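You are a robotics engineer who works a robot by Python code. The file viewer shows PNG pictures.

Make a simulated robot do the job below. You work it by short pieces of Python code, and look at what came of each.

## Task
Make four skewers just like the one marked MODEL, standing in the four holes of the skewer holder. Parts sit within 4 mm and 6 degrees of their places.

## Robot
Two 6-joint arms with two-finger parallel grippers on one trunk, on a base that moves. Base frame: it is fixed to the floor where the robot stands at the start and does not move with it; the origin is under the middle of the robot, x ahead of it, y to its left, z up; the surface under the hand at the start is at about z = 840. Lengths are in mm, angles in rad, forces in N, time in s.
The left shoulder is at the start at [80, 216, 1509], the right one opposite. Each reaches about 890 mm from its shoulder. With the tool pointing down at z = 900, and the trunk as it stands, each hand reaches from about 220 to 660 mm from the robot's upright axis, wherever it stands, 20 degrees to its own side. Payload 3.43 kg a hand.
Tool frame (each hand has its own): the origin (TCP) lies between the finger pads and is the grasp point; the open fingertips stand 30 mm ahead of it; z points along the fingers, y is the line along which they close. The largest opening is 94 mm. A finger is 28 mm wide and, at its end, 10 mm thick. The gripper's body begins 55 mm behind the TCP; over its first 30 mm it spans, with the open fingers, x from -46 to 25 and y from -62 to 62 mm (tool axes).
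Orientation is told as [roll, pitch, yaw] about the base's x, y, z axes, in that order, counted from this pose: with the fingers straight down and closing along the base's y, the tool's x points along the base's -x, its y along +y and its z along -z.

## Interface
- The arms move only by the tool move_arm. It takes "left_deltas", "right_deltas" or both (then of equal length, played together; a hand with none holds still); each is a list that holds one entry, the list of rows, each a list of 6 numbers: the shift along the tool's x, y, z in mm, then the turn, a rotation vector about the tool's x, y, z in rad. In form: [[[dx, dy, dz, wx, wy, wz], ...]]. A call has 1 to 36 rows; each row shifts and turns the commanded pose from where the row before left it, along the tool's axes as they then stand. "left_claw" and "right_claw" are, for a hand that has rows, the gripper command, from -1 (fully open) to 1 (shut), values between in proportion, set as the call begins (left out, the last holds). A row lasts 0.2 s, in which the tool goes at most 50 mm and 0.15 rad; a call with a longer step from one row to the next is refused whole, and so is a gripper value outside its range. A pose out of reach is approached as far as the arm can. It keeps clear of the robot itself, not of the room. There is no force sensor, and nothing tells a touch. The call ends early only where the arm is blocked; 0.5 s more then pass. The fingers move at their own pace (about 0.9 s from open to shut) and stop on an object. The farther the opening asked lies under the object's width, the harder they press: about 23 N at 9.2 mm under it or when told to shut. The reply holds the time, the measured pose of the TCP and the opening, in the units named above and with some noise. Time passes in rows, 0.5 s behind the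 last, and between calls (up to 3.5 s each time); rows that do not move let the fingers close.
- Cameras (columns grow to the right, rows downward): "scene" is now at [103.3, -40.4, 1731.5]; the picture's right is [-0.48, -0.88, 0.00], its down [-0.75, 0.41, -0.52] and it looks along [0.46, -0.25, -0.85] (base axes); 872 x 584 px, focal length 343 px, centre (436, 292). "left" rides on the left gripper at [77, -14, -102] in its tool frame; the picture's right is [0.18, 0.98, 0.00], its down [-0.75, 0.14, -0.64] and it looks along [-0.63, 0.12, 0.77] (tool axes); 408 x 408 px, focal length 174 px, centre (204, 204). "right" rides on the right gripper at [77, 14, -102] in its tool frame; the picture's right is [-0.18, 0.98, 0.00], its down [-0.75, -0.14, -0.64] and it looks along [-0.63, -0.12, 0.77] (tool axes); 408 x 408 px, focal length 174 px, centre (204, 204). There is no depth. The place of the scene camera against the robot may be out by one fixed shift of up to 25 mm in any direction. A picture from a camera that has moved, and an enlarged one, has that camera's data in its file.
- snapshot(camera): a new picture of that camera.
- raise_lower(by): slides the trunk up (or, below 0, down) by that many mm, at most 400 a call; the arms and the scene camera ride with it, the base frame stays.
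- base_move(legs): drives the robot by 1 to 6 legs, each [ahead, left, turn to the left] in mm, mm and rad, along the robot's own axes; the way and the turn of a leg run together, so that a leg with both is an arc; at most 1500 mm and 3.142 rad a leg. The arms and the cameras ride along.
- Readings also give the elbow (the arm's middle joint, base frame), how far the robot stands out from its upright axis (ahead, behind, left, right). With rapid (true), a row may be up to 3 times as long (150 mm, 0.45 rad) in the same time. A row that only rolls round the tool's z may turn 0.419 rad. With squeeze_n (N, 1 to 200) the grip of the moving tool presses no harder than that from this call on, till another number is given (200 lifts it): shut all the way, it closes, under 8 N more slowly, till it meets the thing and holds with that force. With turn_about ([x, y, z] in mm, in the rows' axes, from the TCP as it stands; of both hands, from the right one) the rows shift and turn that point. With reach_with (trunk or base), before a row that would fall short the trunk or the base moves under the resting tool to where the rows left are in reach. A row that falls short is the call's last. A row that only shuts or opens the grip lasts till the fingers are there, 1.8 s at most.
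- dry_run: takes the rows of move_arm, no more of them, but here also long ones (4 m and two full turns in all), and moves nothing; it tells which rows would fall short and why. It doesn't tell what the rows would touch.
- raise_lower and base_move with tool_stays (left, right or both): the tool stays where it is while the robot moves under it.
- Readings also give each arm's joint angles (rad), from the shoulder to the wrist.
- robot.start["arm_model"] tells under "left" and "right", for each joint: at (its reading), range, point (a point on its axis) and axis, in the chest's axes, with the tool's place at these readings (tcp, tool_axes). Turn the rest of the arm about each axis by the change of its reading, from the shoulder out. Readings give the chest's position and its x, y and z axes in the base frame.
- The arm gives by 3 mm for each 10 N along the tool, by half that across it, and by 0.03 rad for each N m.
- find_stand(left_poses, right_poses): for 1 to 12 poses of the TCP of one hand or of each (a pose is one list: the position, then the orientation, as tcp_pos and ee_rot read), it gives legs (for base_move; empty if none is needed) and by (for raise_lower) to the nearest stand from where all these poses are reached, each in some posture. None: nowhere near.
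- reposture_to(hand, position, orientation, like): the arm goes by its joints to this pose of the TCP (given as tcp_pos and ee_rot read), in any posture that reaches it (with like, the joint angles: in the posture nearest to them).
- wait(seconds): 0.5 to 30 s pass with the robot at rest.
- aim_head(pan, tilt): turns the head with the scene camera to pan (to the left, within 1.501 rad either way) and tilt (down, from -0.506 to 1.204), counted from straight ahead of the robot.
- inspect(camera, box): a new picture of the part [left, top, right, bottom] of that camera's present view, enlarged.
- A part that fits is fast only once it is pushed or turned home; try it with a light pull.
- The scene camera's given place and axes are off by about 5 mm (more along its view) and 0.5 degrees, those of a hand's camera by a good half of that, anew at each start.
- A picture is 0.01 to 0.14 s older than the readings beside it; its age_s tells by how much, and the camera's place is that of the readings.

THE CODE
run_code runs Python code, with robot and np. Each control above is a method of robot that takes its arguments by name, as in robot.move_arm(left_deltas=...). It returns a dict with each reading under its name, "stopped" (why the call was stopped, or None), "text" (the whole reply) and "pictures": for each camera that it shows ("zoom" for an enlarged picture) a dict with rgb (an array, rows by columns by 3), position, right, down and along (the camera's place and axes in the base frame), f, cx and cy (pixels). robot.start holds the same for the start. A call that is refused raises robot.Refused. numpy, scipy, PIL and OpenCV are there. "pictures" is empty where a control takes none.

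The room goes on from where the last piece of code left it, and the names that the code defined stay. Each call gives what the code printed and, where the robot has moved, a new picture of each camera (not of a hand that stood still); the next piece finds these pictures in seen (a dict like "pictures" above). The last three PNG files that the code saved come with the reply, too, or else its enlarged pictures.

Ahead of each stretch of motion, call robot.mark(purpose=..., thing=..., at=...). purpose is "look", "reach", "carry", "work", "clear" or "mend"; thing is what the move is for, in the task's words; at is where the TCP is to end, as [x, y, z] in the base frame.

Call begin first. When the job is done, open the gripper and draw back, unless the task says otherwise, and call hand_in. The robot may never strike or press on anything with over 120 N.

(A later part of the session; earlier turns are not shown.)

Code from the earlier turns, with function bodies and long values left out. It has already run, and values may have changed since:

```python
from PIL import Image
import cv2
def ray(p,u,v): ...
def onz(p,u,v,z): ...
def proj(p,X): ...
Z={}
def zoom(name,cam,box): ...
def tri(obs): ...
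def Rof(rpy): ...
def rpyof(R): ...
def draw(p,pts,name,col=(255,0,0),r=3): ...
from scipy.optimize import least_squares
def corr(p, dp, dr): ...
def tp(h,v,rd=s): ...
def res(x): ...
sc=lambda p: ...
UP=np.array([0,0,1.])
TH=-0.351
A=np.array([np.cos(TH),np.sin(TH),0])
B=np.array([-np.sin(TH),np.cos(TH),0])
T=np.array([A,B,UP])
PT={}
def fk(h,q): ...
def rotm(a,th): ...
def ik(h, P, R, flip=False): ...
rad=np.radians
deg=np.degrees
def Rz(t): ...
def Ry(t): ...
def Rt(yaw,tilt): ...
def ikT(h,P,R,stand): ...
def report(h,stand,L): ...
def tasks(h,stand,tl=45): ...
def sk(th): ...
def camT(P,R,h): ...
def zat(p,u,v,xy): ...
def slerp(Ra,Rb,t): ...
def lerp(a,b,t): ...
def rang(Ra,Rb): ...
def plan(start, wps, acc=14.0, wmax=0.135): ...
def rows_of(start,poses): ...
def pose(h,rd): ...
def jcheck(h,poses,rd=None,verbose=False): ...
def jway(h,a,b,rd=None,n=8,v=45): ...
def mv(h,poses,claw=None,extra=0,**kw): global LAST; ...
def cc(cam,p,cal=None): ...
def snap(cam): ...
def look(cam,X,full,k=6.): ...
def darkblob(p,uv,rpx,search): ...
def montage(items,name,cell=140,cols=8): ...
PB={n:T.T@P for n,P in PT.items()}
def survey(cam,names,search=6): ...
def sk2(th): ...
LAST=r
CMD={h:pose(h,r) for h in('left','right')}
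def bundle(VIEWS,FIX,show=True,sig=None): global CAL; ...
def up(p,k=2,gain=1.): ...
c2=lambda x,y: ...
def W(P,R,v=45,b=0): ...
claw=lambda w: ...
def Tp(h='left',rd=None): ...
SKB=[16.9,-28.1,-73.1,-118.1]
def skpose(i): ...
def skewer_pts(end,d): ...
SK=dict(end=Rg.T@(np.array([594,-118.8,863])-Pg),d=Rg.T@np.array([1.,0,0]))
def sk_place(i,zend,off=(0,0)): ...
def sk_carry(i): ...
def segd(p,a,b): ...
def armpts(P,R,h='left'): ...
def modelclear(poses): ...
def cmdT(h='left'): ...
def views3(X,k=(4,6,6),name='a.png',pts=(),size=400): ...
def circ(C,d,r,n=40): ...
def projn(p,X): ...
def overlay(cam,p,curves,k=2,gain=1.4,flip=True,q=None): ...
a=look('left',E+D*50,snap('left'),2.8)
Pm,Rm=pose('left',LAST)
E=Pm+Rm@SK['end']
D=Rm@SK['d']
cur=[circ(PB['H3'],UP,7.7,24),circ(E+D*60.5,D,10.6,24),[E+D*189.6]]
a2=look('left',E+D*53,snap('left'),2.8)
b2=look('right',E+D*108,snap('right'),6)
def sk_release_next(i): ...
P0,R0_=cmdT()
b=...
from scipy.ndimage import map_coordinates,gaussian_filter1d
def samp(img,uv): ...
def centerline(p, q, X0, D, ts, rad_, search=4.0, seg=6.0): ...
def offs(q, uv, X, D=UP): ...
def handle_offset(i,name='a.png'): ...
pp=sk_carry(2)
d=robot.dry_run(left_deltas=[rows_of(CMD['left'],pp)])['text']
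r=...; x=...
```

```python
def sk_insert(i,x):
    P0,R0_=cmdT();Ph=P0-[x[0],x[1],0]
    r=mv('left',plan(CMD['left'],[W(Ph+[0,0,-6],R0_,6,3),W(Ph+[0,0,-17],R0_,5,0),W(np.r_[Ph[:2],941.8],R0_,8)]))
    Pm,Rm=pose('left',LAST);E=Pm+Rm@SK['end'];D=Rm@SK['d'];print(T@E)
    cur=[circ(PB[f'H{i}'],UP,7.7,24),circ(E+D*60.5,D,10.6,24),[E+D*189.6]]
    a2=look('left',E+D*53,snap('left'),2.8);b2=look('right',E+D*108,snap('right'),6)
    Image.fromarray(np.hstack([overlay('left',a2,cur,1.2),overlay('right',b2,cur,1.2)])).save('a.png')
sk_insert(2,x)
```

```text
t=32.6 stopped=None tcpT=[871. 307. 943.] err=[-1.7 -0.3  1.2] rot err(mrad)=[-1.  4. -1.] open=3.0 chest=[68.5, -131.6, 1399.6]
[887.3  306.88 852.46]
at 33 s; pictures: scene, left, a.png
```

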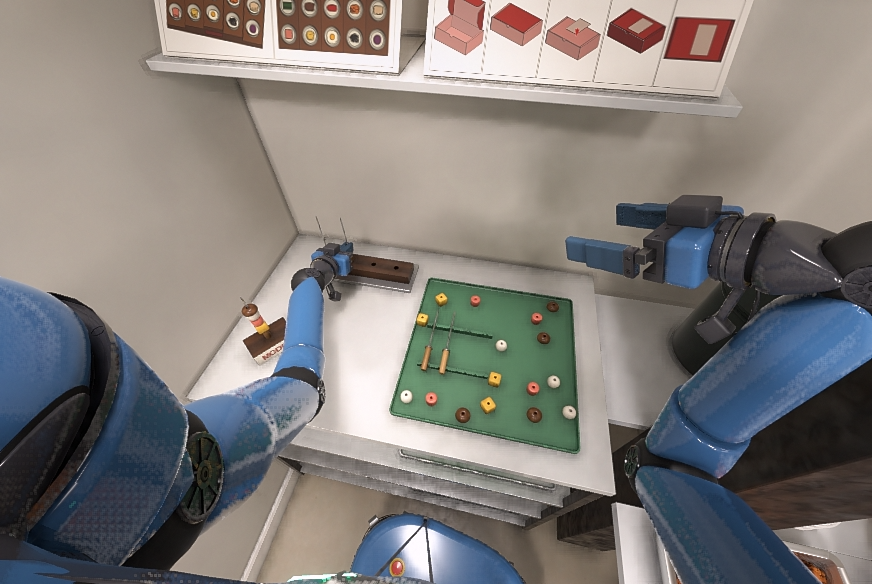

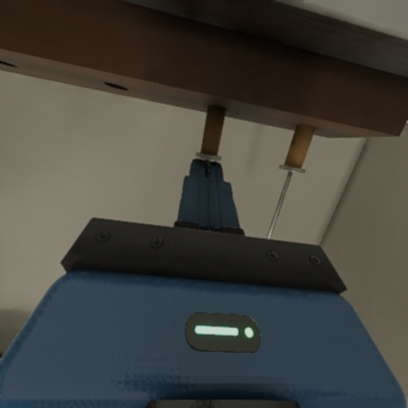

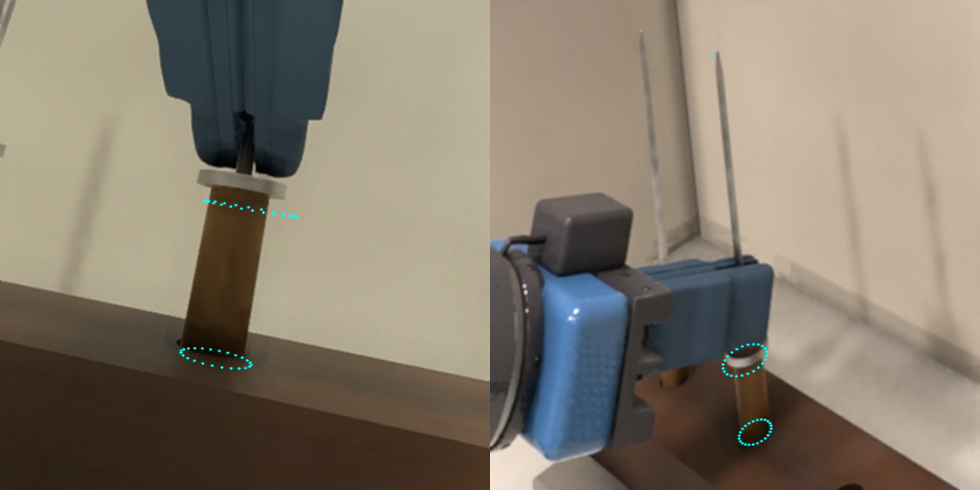

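```python
CT=[]
def nomcam(p,rd=None,h='left'):
    # picture's camera placed from the TCP reading instead of its own noisy place
    P,R=pose(h,rd or LAST);q=dict(p);q['position']=P+R@np.array([77.2,-14 if h=='left' else 14,-102.3]);return q
def guard_t():
    Pm,Rm=pose('left',LAST);E=Pm+Rm@SK['end'];D=Rm@SK['d'];p=look('left',E+D*60,nomcam(snap('left')),5);q=cc('left',nomcam(p));CT.append(Rm.T@(p['position']-Pm))
    n=q['position']-E;n-=D*(n@D);n/=np.linalg.norm(n);ts=np.arange(54,66,.05);w=np.cross(D,n)
    pr=samp(p['rgb'].astype(np.float32),projn(q,E+n*10.6+ts[:,None,None]*D+np.linspace(-2,2,9)[None,:,None]*w)).mean(1)
    g=gaussian_filter1d(pr[:,2]/pr[:,0],3,order=1);return ts[g.argmax()]
print('guard',guard_t())
def sk_finish(i,nxt,label,nlabel,press=0):
    global pp
    P0,R0_=cmdT()
    if press: mv('left',plan(CMD['left'],[W(P0+[0,0,-press],R0_,4)]));print('guard',guard_t());P0,R0_=cmdT()
    robot.mark(purpose='clear',thing=label,at=(T.T@(P0+[-48,0,20])).tolist())
    r=mv('left',plan(CMD['left'],[W(P0+[0,0,1.5],R0_,4)]),claw(22),extra=1)
    if nxt is None: return
    pp=sk_release_next(nxt);jcheck('left',pp);mc=modelclear(pp)
    d=robot.dry_run(left_deltas=[rows_of(CMD['left'],pp)])['text'];print(d,mc)
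    if d.startswith('every') and r['left_opening']>15 and mc>20:
        robot.mark(purpose='reach',thing=nlabel,at=pp[-1][0].tolist())
        r=mv('left',pp)
        fl=snap('left');p=look('left',T.T@np.array([650,SKB[nxt],863]),fl,2.8)
        im1=overlay('left',p,[[T.T@np.array([a,SKB[nxt],863]) for a in(594,654.5,657.6,678,700)]],1.2)
        b=look('scene',PB['H2']+[0,0,70],snap('scene'),5);im2=overlay('scene',b,[[PB[f'H{j}']+[0,0,z] for z in(0,33,162) for j in range(4)]],1)[40:530,180:760]
        Image.fromarray(np.hstack([im1,im2])).save('a.png')
sk_finish(2,1,'second skewer','third skewer',press=2)
```

```text
guard 61.89999999999955
t=32.9 stopped=None tcpT=[871.8 308.2 941.6] err=[-1.   0.9  1.8] rot err(mrad)=[-2.  4. -1.] open=3.0 chest=[68.4, -131.5, 1399.7]
guard 61.94999999999955
t=33.9 stopped=None tcpT=[873.2 306.9 942. ] err=[ 0.5 -0.5  0.7] rot err(mrad)=[-1.  3. -1.] open=22.0 chest=[68.6, -131.9, 1399.6]
  19 rows, min reach margin 49, min joint margin 1.9, max joint step 17
every row is in reach 64.67168996317262
t=38.1 stopped=None tcpT=[683.  -27.7 879.8] err=[-1.8  0.4 -1.5] rot err(mrad)=[5. 2. 1.] open=22.0 chest=[68.8, -132.1, 1399.6]
at 38 s; pictures: scene, left, a.png
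```

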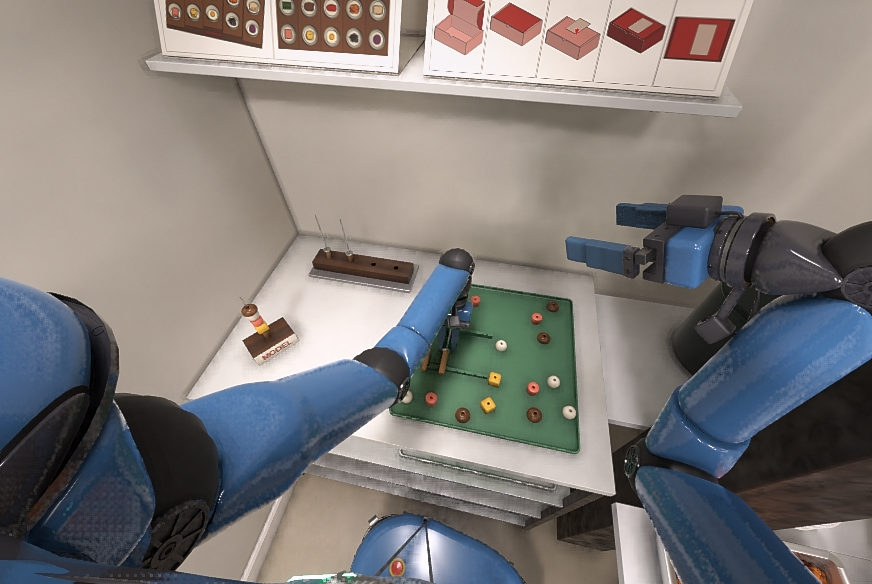

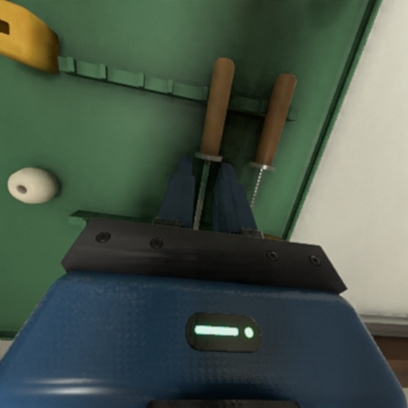

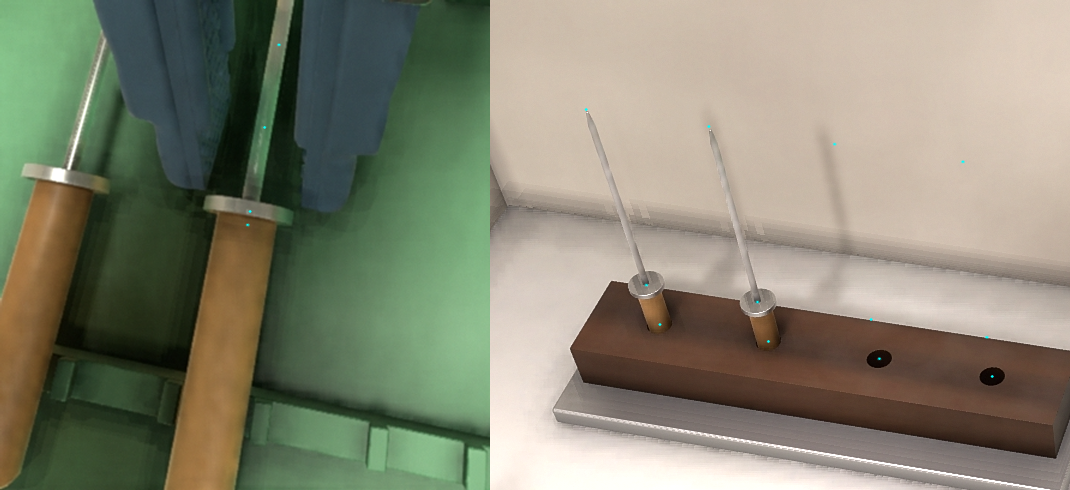

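```python
def sk_grab_carry(i,label):
    global x,pp
    r=mv('left',[],1.0,extra=1)
    assert 1.5<r['left_opening']<4.5
    pp=sk_carry(i);jcheck('left',pp);d=robot.dry_run(left_deltas=[rows_of(CMD['left'],pp)])['text'];print(d,modelclear(pp))
    if d.startswith('every'):
        robot.mark(purpose='carry',thing=label+' to the skewer holder',at=(T.T@sk_place(i,853)[0]).tolist())
        r=mv('left',pp);x=handle_offset(i);print('guard',guard_t())
sk_grab_carry(1,'third skewer')
```

```text
t=38.8 stopped=None tcpT=[684.3 -28.  881.3] err=[-0.5  0.1 -0. ] rot err(mrad)=[ 5. -0.  1.] open=2.8 chest=[68.7, -132.0, 1399.6]
  16 rows, min reach margin 55, min joint margin 2.7, max joint step 11
every row is in reach 140.806469932046
t=42.4 stopped=None tcpT=[870.9 239.4 981.8] err=[-2.6  0.4 -1.7] rot err(mrad)=[3. 4. 1.] open=2.8 chest=[68.7, -131.9, 1399.6]
left dir [-0.09  1.  ] handle-hole 1.79 slope -0.0067 [1.8 1.8 1.8 1.8 1.7 1.7 1.6 1.6 1.6] hole pred err -0.13
right dir [-0.82  0.57] handle-hole 0.53 slope -0.0044 [0.5 0.5 1.  0.9 1.  0.5 0.6 0.5 0.5] hole pred err 0.52
scene dir [-0.45  0.89] handle-hole 3.41 slope -0.4004 [7.4 1.8 3.4] hole pred err -1.73
offset a,b [0.64 1.86]
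guard 61.79999999999956
at 42 s; pictures: scene, left, a.png
```

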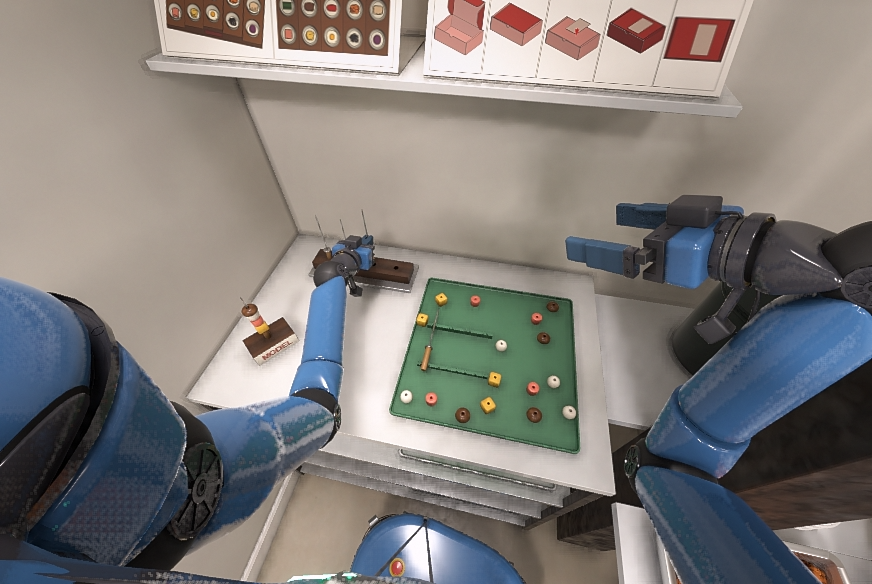

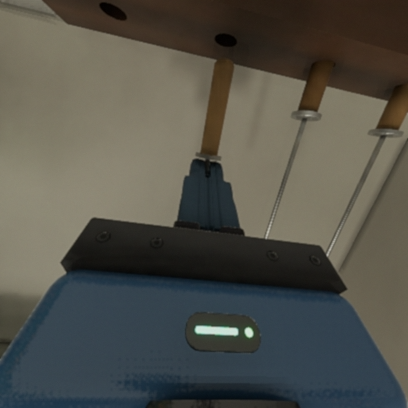

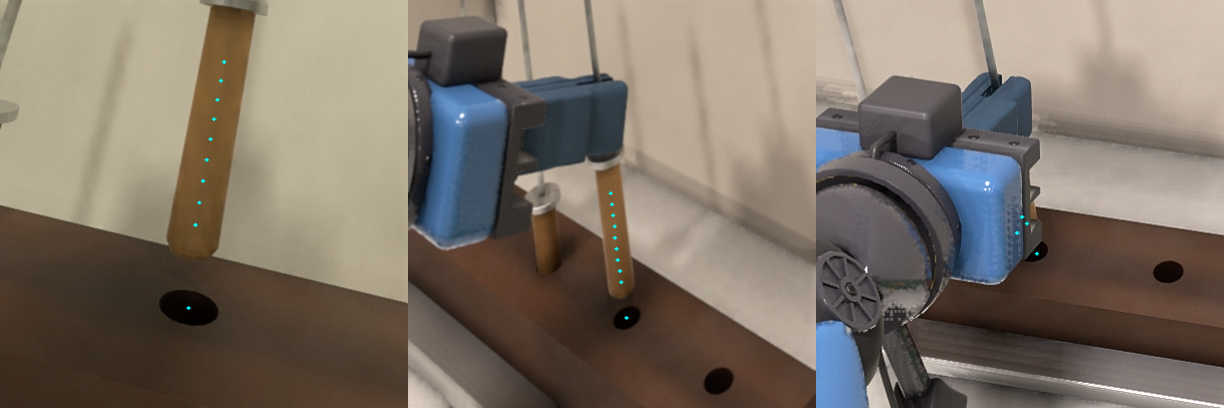

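```python
def sk_insert(i,x,zf):
    P0,R0_=cmdT();Ph=P0-[x[0],x[1],0]
    r=mv('left',plan(CMD['left'],[W(Ph+[0,0,-6],R0_,6,3),W(Ph+[0,0,-17],R0_,5,0),W(np.r_[Ph[:2],zf],R0_,8)]))
    Pm,Rm=pose('left',LAST);E=Pm+Rm@SK['end'];D=Rm@SK['d'];print(T@E,guard_t())
    cur=[circ(PB[f'H{i}'],UP,7.7,24),circ(E+D*60.5,D,10.6,24),[E+D*189.6]]
    a2=look('left',E+D*53,snap('left'),2.8);b2=look('right',E+D*108,snap('right'),6)
    Image.fromarray(np.hstack([overlay('left',nomcam(a2),cur,1.2),overlay('right',b2,cur,1.2)])).save('a.png')
sk_insert(1,[0.6,1.4],940.3)
```

```text
t=44.3 stopped=None tcpT=[868.9 237.4 941. ] err=[-3.9 -0.2  0.7] rot err(mrad)=[3. 4. 1.] open=2.8 chest=[68.3, -131.7, 1399.7]
[885.19 237.79 850.46] 61.94999999999955
at 44 s; pictures: scene, left, a.png
```

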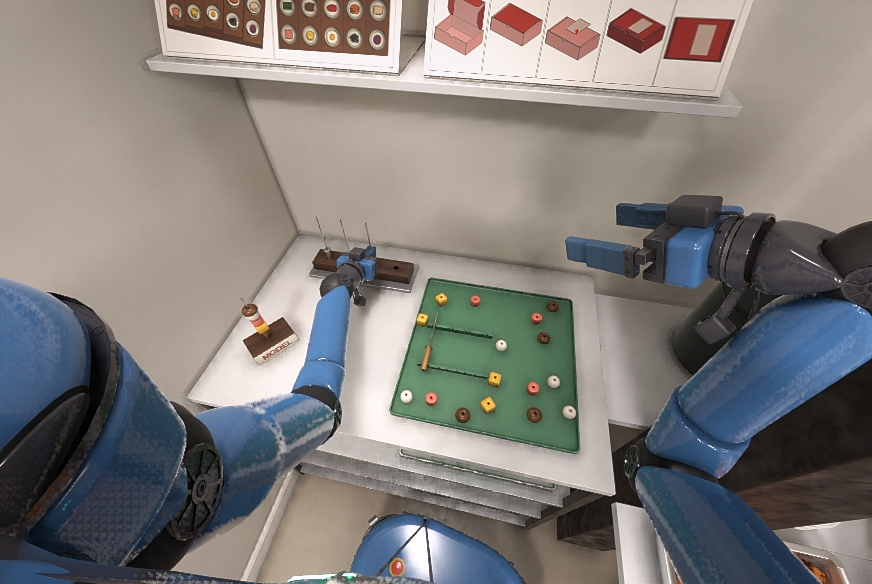

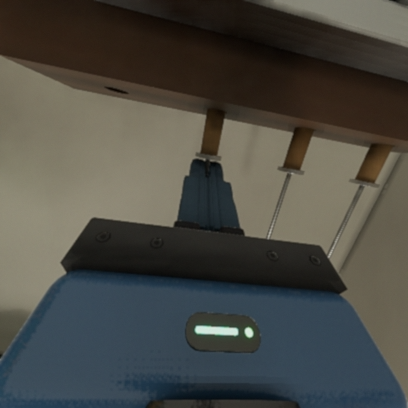

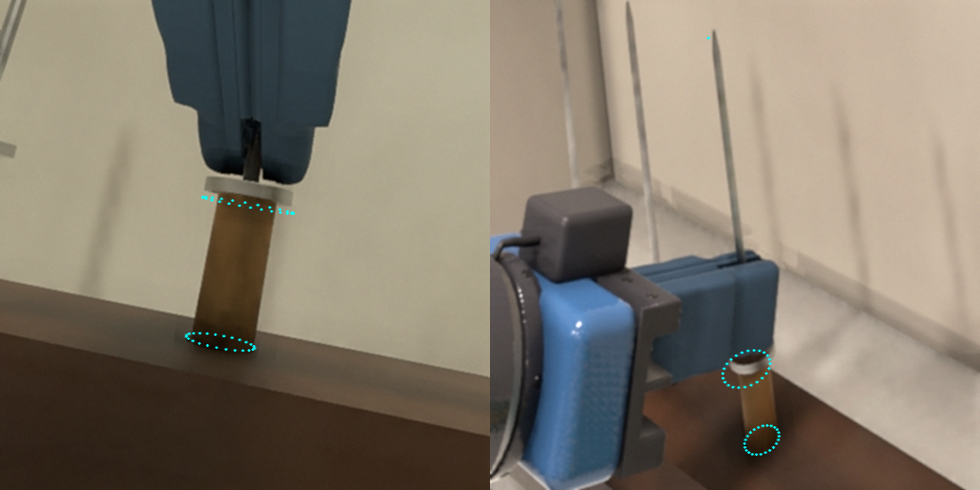

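```python
def sk_release_next(i):
    P0,R0_=cmdT();P,R=skpose(i)
    return plan(CMD['left'],[W(P0+[-48,0,18],R0_,25,25),W([735,P[1]+60,962],Rt(0,20),45,60),W(P+[-3,0,34],Rt(0,-11),35,18),W(P+[1,0,0],R,11)])
sk_finish(1,0,'third skewer','fourth skewer')
```

```text
t=44.9 stopped=None tcpT=[869.3 237.1 941.3] err=[-3.6 -0.5 -0.5] rot err(mrad)=[4. 6. 1.] open=21.7 chest=[68.8, -131.9, 1399.6]
  19 rows, min reach margin 56, min joint margin 2.4, max joint step 12
every row is in reach 127.47621101522759
t=49.0 stopped=None tcpT=[684.8  16.5 880.8] err=[-1.  -0.4 -0.5] rot err(mrad)=[ 4. -3. -0.] open=21.7 chest=[68.9, -131.9, 1399.6]
at 49 s; pictures: scene, left, a.png
```

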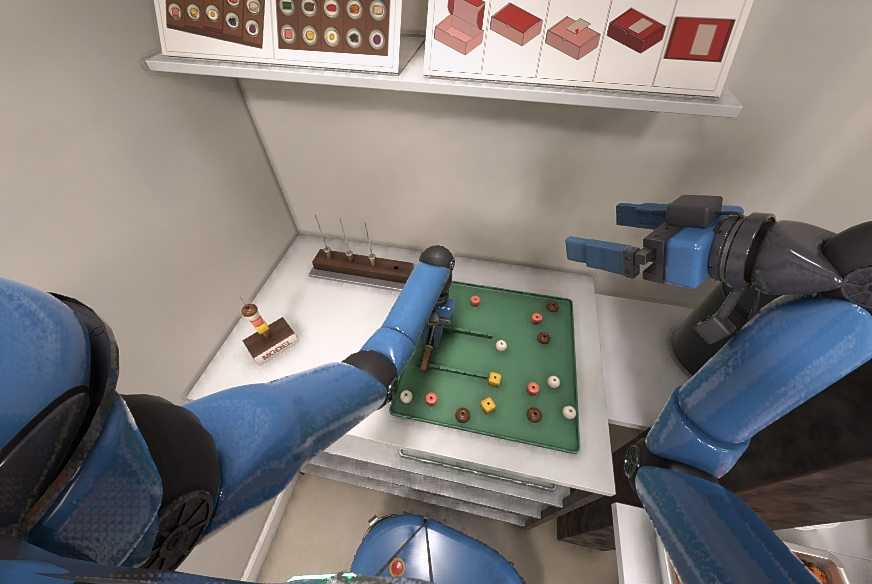

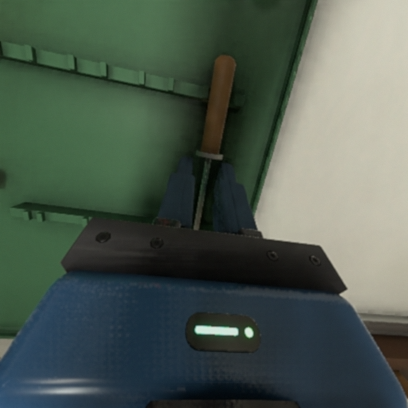

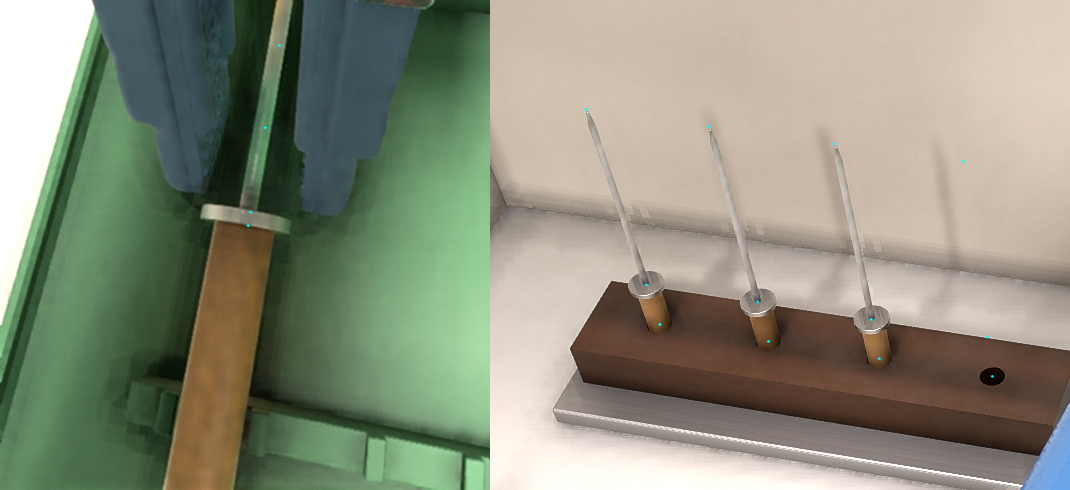

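```python
def sk_carry(i):
    P0,R0_=cmdT();P,R=sk_place(i,893,(0,-1.))
    return plan(CMD['left'],[W(P0+[0,0,26],Rt(0,-16),16,14),W([725,P0[1]+35,987],Rt(0,24),45,70),W(P+[-30,-25,18],R,45,40),W(P,R,22)])
pp=sk_carry(0);print([(T@(P+R@SK['end'])).round().tolist() for P,R in pp]);m=jcheck('left',pp)
if m[1]>0.5: sk_grab_carry(0,'fourth skewer')
```

```text
[[596.0, 17.0, 869.0], [597.0, 17.0, 882.0], [605.0, 22.0, 887.0], [616.0, 28.0, 890.0], [630.0, 35.0, 895.0], [645.0, 41.0, 901.0], [663.0, 49.0, 905.0], [686.0, 60.0, 907.0], [713.0, 73.0, 907.0], [744.0, 88.0, 905.0], [776.0, 103.0, 904.0], [807.0, 118.0, 906.0], [839.0, 133.0, 908.0], [870.0, 152.0, 903.0], [885.0, 164.0, 896.0], [890.0, 168.0, 893.0]]
  16 rows, min reach margin 63, min joint margin 1.9, max joint step 11
t=49.8 stopped=None tcpT=[683.7  15.5 880.3] err=[-2.  -1.4 -1. ] rot err(mrad)=[ 5. -2.  1.] open=2.9 chest=[68.7, -132.0, 1399.6]
  16 rows, min reach margin 63, min joint margin 1.9, max joint step 11
every row is in reach 202.1848076909024
t=53.4 stopped=None tcpT=[870.6 167.7 984.1] err=[-2.6 -0.2  0.6] rot err(mrad)=[-2.  1.  3.] open=2.9 chest=[68.5, -131.8, 1399.6]
left dir [-0.12  0.99] handle-hole -0.37 slope -0.0038 [-0.3 -0.4 -0.4 -0.4 -0.4 -0.4 -0.5 -0.5 -0.5] hole pred err -0.96
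right dir [-0.79  0.62] handle-hole -0.74 slope -0.0008 [-0.8 -0.7 -0.4 -0.4 -0.9 -0.7 -0.7 -0.7 -0.7] hole pred err 0.49
offset a,b [ 0.72 -0.29]
guard 61.44999999999958
at 53 s; pictures: scene, left, a.png
```

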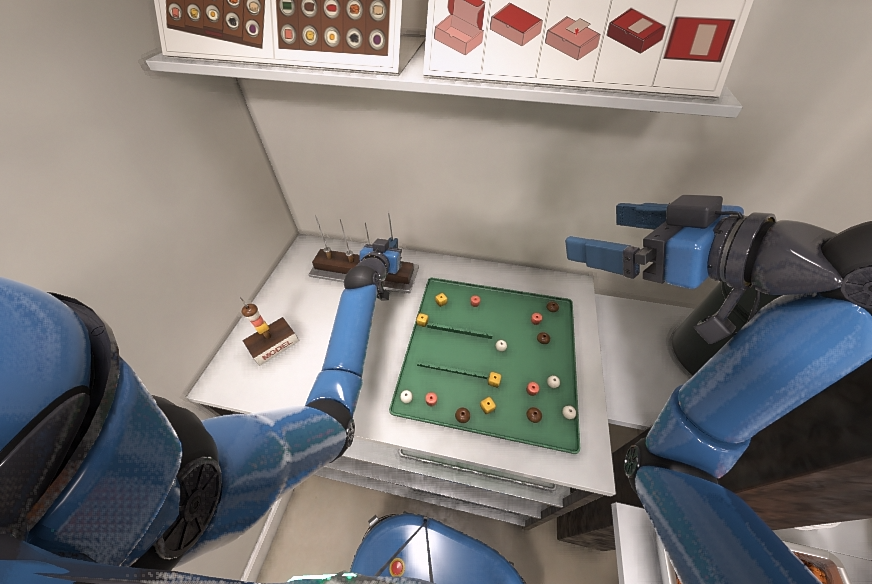

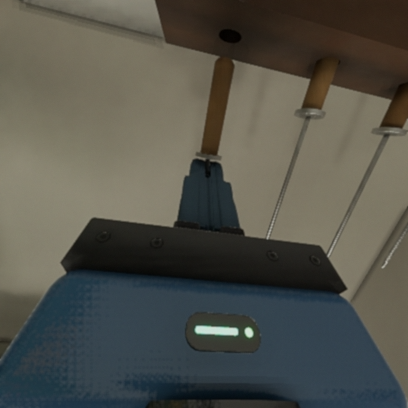

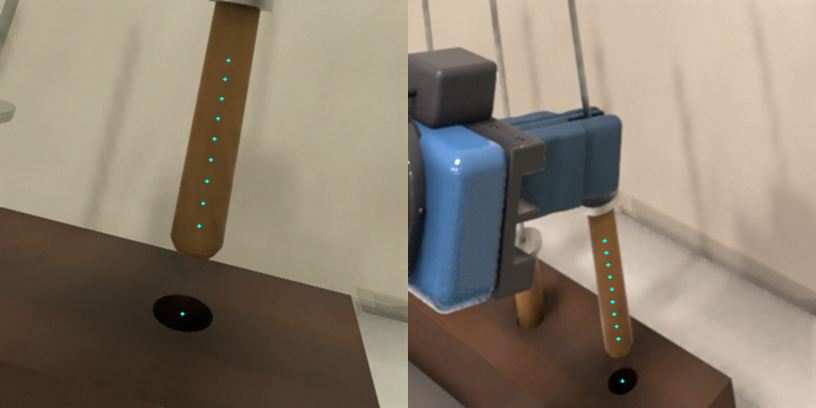

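```python
sk_insert(0,[0.6,-0.4],940.3)
fs=snap('scene');ims=[];YAW={}
def topview(p,q,C,half=24,s_=5):
    g=np.arange(-half,half,1/s_);bb,aa=np.meshgrid(-g,-g);X=C+aa[...,None]*A+bb[...,None]*B
    return samp(p['rgb'].astype(np.float32),projn(q,X))
for n in('Ya','Yb','Yc','Yd'):
    p=look('scene',PB[n],fs);q=cc('scene',p);Z['s'+n]=p;ims.append(np.clip(topview(p,q,PB[n]-[0,0,1])*1.2,0,255).astype(np.uint8))
Image.fromarray(cv2.resize(np.hstack(ims),None,fx=1.25,fy=1.25,interpolation=cv2.INTER_CUBIC)).save('b.png')
```

```text
t=55.3 stopped=None tcpT=[870.6 168.9 941.6] err=[-2.1  0.6  1.3] rot err(mrad)=[-5.  1.  2.] open=2.9 chest=[68.4, -131.9, 1399.7]
[887.12 168.53 851.11] 61.59999999999957
at 55 s; pictures: scene, left, a.png, b.png
```

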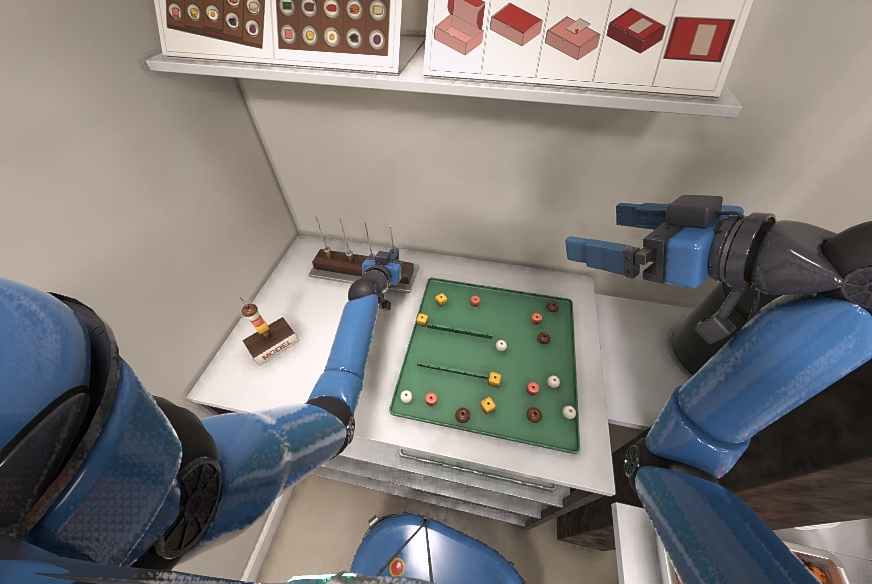

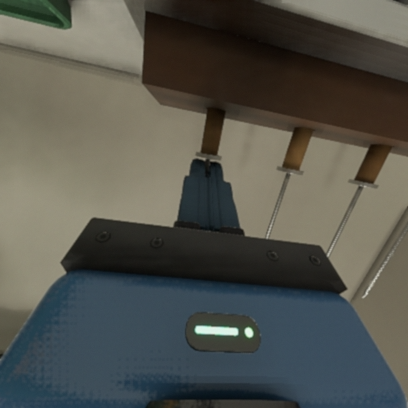

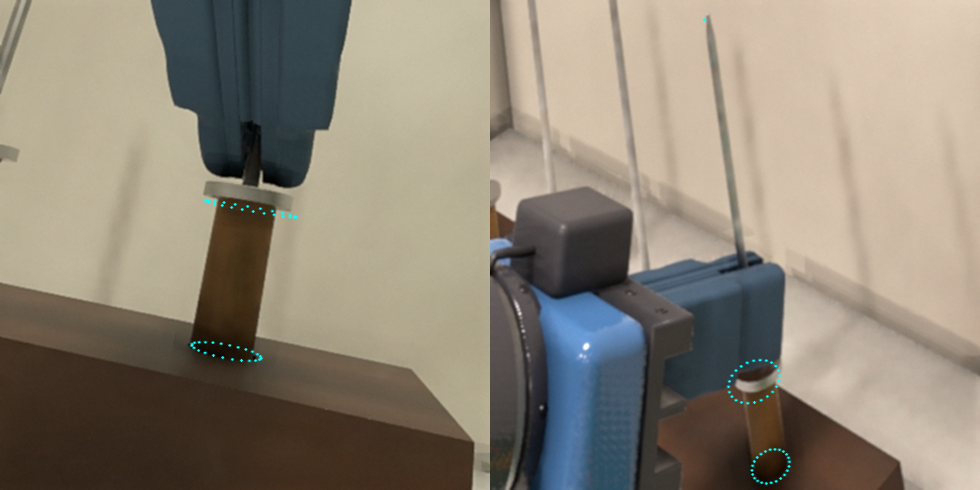

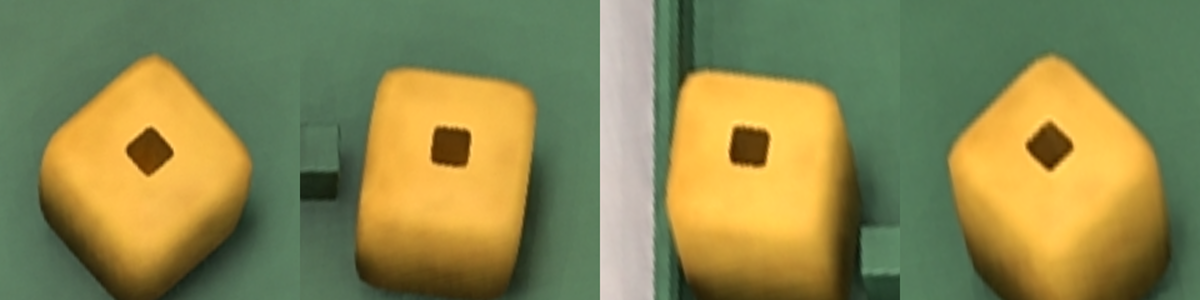

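```python
Z['c1']=look('scene',T.T@np.array([500,50,850]),fs);Z['c2']=look('scene',T.T@np.array([510,-325,850]),fs);Z['c3']=look('scene',T.T@np.array([870,-320,850]),fs)
ims=[up(Z[k],1,1.2)[142:442,286:586] for k in('c1','c2','c3')];Image.fromarray(cv2.resize(np.hstack(ims),None,fx=1.5,fy=1.5,interpolation=cv2.INTER_CUBIC)).save('a.png')
Z['c4']=robot.inspect(camera='left',box=[0,0,100,100])['pictures']['zoom'];Image.fromarray(up(Z['c4'],1.5,1.6)).save('b.png')
```

```text
at 55 s; pictures: a.png, b.png
```

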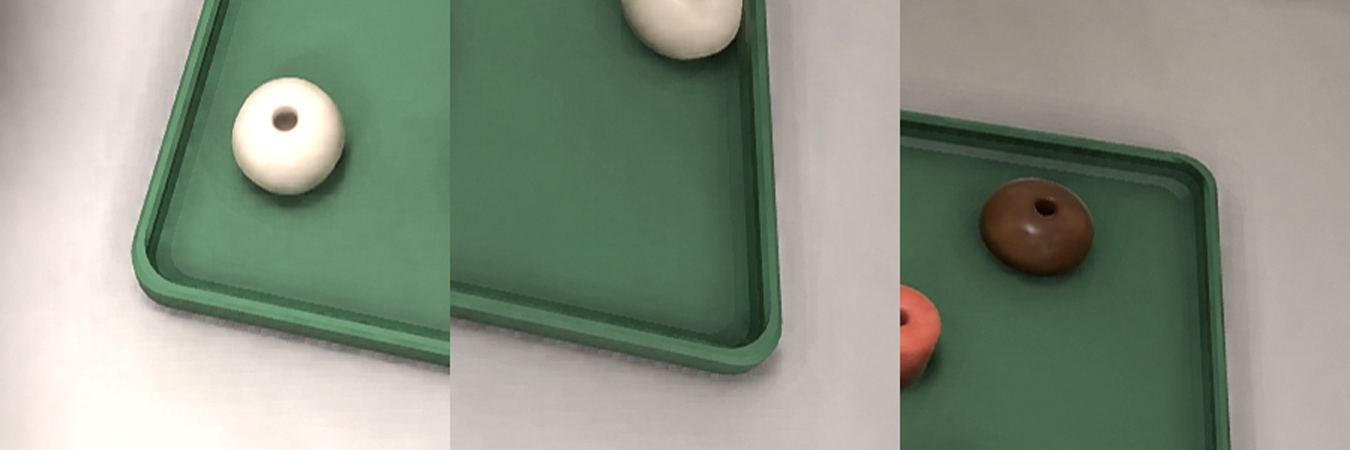

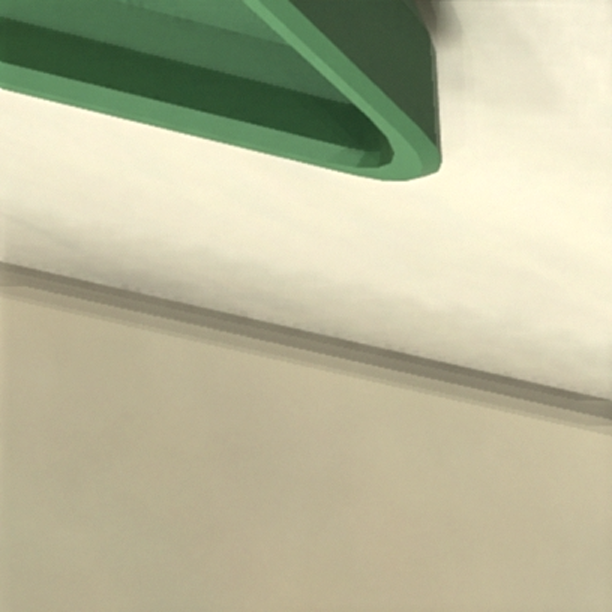

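```python
def cv_(k,x,y): return cc('scene',Z[k]),(x-450*('c1','c2','c3').index(k))/1.5+286,y/1.5+142
for z in(851,853,855):
    print(z,'left outer/inner',(T@onz(*cv_('c1',160,150),z)),(T@onz(*cv_('c1',171,150),z)),'right',T@onz(*cv_('c2',773,200),z),T@onz(*cv_('c2',762,200),z),'near',T@onz(*cv_('c2',600,332),z),'far',T@onz(*cv_('c3',1050,133),z))
    q=cc('left',nomcam(Z['c4']));print('   hand cam: far outer',T@onz(q,200/1.5,139/1.5,z),'left outer',T@onz(q,350/1.5,60/1.5,z))
print('near bottom',T@onz(*cv_('c2',600,347),841.5),'far inner floor',T@onz(*cv_('c3',1050,150),845),'right inner floor',T@onz(*cv_('c2',752,200),845))
# shape models: superquadrics (a,c,e1,e2)
def sq(sh,nu=48,nv=25):
    a,c,e1,e2=sh;u=np.linspace(0,2*np.pi,nu,endpoint=False);v=np.linspace(-np.pi/2,np.pi/2,nv)
    ru=(np.abs(np.cos(u))**e1+np.abs(np.sin(u))**e1)**(-1/e1);rv=(np.abs(np.cos(v))**e2+np.abs(np.sin(v))**e2)**(-1/e2)
    r=np.maximum(a*rv*np.cos(v),0);z=c*rv*np.sin(v)
    P=np.stack([np.outer(r,ru*np.cos(u)),np.outer(r,ru*np.sin(u)),np.outer(z,np.ones(nu))],-1).reshape(-1,3);return P
SH={'Y':[13.3,13.2,7,7],'R':[13,11,2,5],'W':[14,12.5,2,2.6],'B':[18,8.7,2,2.3]}
def chroma(rgb):
    x=rgb.astype(np.float32)+3;return x/x.sum(-1,keepdims=True)
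def silh(p,q,pts,search,keep=None,step=1.0):
    # edge points near the projected outline; returns points, normals, strength, inside and outside colour
    uv=projn(q,pts);hull=cv2.convexHull(uv.astype(np.float32))[:,0].astype(float);c=hull.mean(0);X=pts.mean(0);sca=q['f']/((X-q['position'])@q['along'])
    h2=np.vstack([hull,hull[:1]]);L=np.r_[0,np.cumsum(np.linalg.norm(np.diff(h2,axis=0),axis=1))];t=np.arange(0,L[-1],max(2,step*sca))
    f=lambda t:np.stack([np.interp(t%L[-1],L,h2[:,0]),np.interp(t%L[-1],L,h2[:,1])],-1)
    m=f(t);tg=f(t+.8*sca)-f(t-.8*sca);tg/=np.linalg.norm(tg,axis=1)[:,None];n=np.stack([tg[:,1],-tg[:,0]],-1);n*=np.sign(((m-c)*n).sum(1))[:,None]
    pad=max(2.5,.9*sca);ss=np.arange(-search*sca-pad-2,search*sca+pad+2,.25);img=p['rgb'].astype(np.float32)
    G=m[:,None,None]+ss[None,:,None,None]*n[:,None,None]+np.linspace(-.5,.5,3)[None,None,:,None]*max(2,.8*sca)*tg[:,None,None]
    pr=samp(img,G).mean(2);sg=max(.8,.12*sca)/.25
    g=np.linalg.norm(gaussian_filter1d(pr,sg,axis=1,order=1),axis=2)/(gaussian_filter1d(pr.mean(2),4*sg,axis=1)+25)*sg
    k=int(pad/.25);ins=np.roll(pr,k,1);out=np.roll(pr,-k,1);ok=(np.abs(ss)<=search*sca)[None,:]&np.ones(g.shape,bool)
    ok&=(g>=np.roll(g,1,1))&(g>=np.roll(g,-1,1))
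    if keep: ok&=keep(ins,out)
    i=np.where(ok,g,0).argmax(1);ar=np.arange(len(m));st=np.where(ok,g,0)[ar,i];e=m+ss[i][:,None]*n
    good=(st>.012)&(e.min(1)>4)&(e[:,0]<img.shape[1]-4)&(e[:,1]<img.shape[0]-4)
    return e[good],n[good],sca
def sres(q,pts,e,n,sca): return ((e*n).sum(1)-(n@projn(q,pts).T).max(1))/sca
def ongreen(ins,out): return (out[...,1]>out[...,0]*1.15)&(ins[...,0]>ins[...,1]*.95)
FLOOR=845.3
YAW=dict(Ya=-48,Yb=-7,Yc=-7,Yd=-44.5)
def ppts(kind,C,R=np.eye(3),sh=None): return C+sq(sh or SH[kind])@R.T
for n in PT:
    if n[0]!='Y': Z['s'+n]=look('scene',PB[n]-[0,0,8],fs)
items=[]
for kind in 'YRWB':
    ns=[kind+c for c in'abcd'];sh=list(SH[kind]);xy={n:PB[n][:2].copy() for n in ns};yw={n:rad(YAW.get(n,0))+TH for n in ns};fl_=FLOOR
    for it,se in enumerate((2.5,1.5,1.0)):
        ed={n:silh(Z['s'+n],cc('scene',Z['s'+n]),ppts(kind,np.r_[xy[n],fl_+sh[1]],Rz(yw[n]),sh),se,ongreen) for n in ns}
        def rs(x):
            s_=[x[0],x[1],x[2] if kind=='Y' else 2,x[3]];o=[]
            for j,n in enumerate(ns):
                o+=list(sres(cc('scene',Z['s'+n]),ppts(kind,np.r_[x[5+3*j:7+3*j],x[4]+x[1]],Rz(x[7+3*j]),s_),*ed[n])/.25)+list((x[5+3*j:7+3*j]-PB[n][:2])/.15)+[(x[7+3*j]-yw[n])/.3]
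            return np.r_[o,(x[2]-sh[2])/5,(x[4]-FLOOR)/1]
        g=least_squares(rs,np.r_[sh,fl_,np.concatenate([np.r_[xy[n],yw[n]] for n in ns])],loss='soft_l1',diff_step=1e-5);x=g.x
        sh=[x[0],x[1],x[2] if kind=='Y' else 2,x[3]];fl_=x[4]
        for j,n in enumerate(ns): xy[n]=x[5+3*j:7+3*j];yw[n]=x[7+3*j]
    print(kind,np.round(sh,2),'floor',round(fl_,2),'rms',np.sqrt(np.mean(g.fun**2))*.25,[(n,(xy[n]-PB[n][:2]).round(1),round(deg(yw[n]-TH),1)) for n in ns])
    SH[kind]=[float(v) for v in sh]
    for n in ns:
        if kind=='Y': YAW[n]=float(deg(yw[n]-TH))
        q=cc('scene',Z['s'+n]);items.append((n,Z['s'+n],proj(q,PB[n]-[0,0,10]),24*ed[n][2],[(e,(0,255,255)) for e in ed[n][0][::2]]))
montage(items,'a.png')
```

```text
851 left outer/inner [515.16  72.91 851.  ] [515.74  70.14 851.  ] right [ 519.65 -347.54  851.  ] [ 519.11 -344.95  851.  ] near [ 480.58 -306.36  851.  ] far [ 901.07 -296.94  851.  ]
   hand cam: far outer [903.59  40.5  851.  ] left outer [879.36  71.66 851.  ]
853 left outer/inner [514.43  72.48 853.  ] [515.    69.71 853.  ] right [ 518.9  -346.88  853.  ] [ 518.36 -344.3   853.  ] near [ 479.93 -305.81  853.  ] far [ 899.33 -296.42  853.  ]
   hand cam: far outer [897.88  44.67 853.  ] left outer [874.53  74.7  853.  ]
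855 left outer/inner [513.69  72.05 855.  ] [514.27  69.29 855.  ] right [ 518.15 -346.22  855.  ] [ 517.62 -343.65  855.  ] near [ 479.28 -305.26  855.  ] far [ 897.59 -295.89  855.  ]
   hand cam: far outer [892.17  48.84 855.  ] left outer [869.7   77.73 855.  ]
near bottom [ 480.24 -308.91  841.5 ] far inner floor [ 899.17 -298.47  845.  ] right inner floor [ 520.86 -344.54  845.  ]
Y [13.26 13.2   6.36  7.91] floor 845.07 rms 0.1698116929403075 [('Ya', array([-0.3,  0.4]), np.float64(-48.5)), ('Yb', array([0.1, 0. ]), np.float64(-7.4)), ('Yc', array([0. , 0.1]), np.float64(-7.1)), ('Yd', array([0., 0.]), np.float64(-45.0))]
R [ 12.91   9.79   2.   149.21] floor 847.46 rms 0.11852002362329961 [('Ra', array([-0.1,  0.1]), np.float64(-6.3)), ('Rb', array([0.1, 0. ]), np.float64(-0.9)), ('Rc', array([ 0.1, -0. ]), np.float64(-0.9)), ('Rd', array([0. , 0.1]), np.float64(7.7))]
W [14.29 18.63  2.    1.66] floor 840.08 rms 0.1998392753357045 [('Wa', array([-0. ,  0.2]), np.float64(-3.6)), ('Wb', array([-0.2,  0.2]), np.float64(-1.4)), ('Wc', array([ 0.1, -0.1]), np.float64(9.4)), ('Wd', array([ 0., -0.]), np.float64(2.7))]
code48:10: RuntimeWarning: divide by zero encountered in power
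  ru=(np.abs(np.cos(u))**e1+np.abs(np.sin(u))**e1)**(-1/e1);rv=(np.abs(np.cos(v))**e2+np.abs(np.sin(v))**e2)**(-1/e2)
code48:11: RuntimeWarning: invalid value encountered in multiply
  r=np.maximum(a*rv*np.cos(v),0);z=c*rv*np.sin(v)
numpy/_core/numeric.py:995: RuntimeWarning: invalid value encountered in multiply
  return multiply(a.ravel()[:, newaxis], b.ravel()[newaxis, :], out)
code48:36: RuntimeWarning: invalid value encountered in matmul
  def ppts(kind,C,R=np.eye(3),sh=None): return C+sq(sh or SH[kind])@R.T
B [17.09  6.65  2.    3.16] floor 844.77 rms 0.2654085064409429 [('Ba', array([0.2, 0.1]), np.float64(-1.7)), ('Bb', array([0. , 0.3]), np.float64(3.3)), ('Bc', array([-0.1,  0.1]), np.float64(0.1)), ('Bd', array([0.2, 0.1]), np.float64(-6.5))]
at 55 s; pictures: a.png
```

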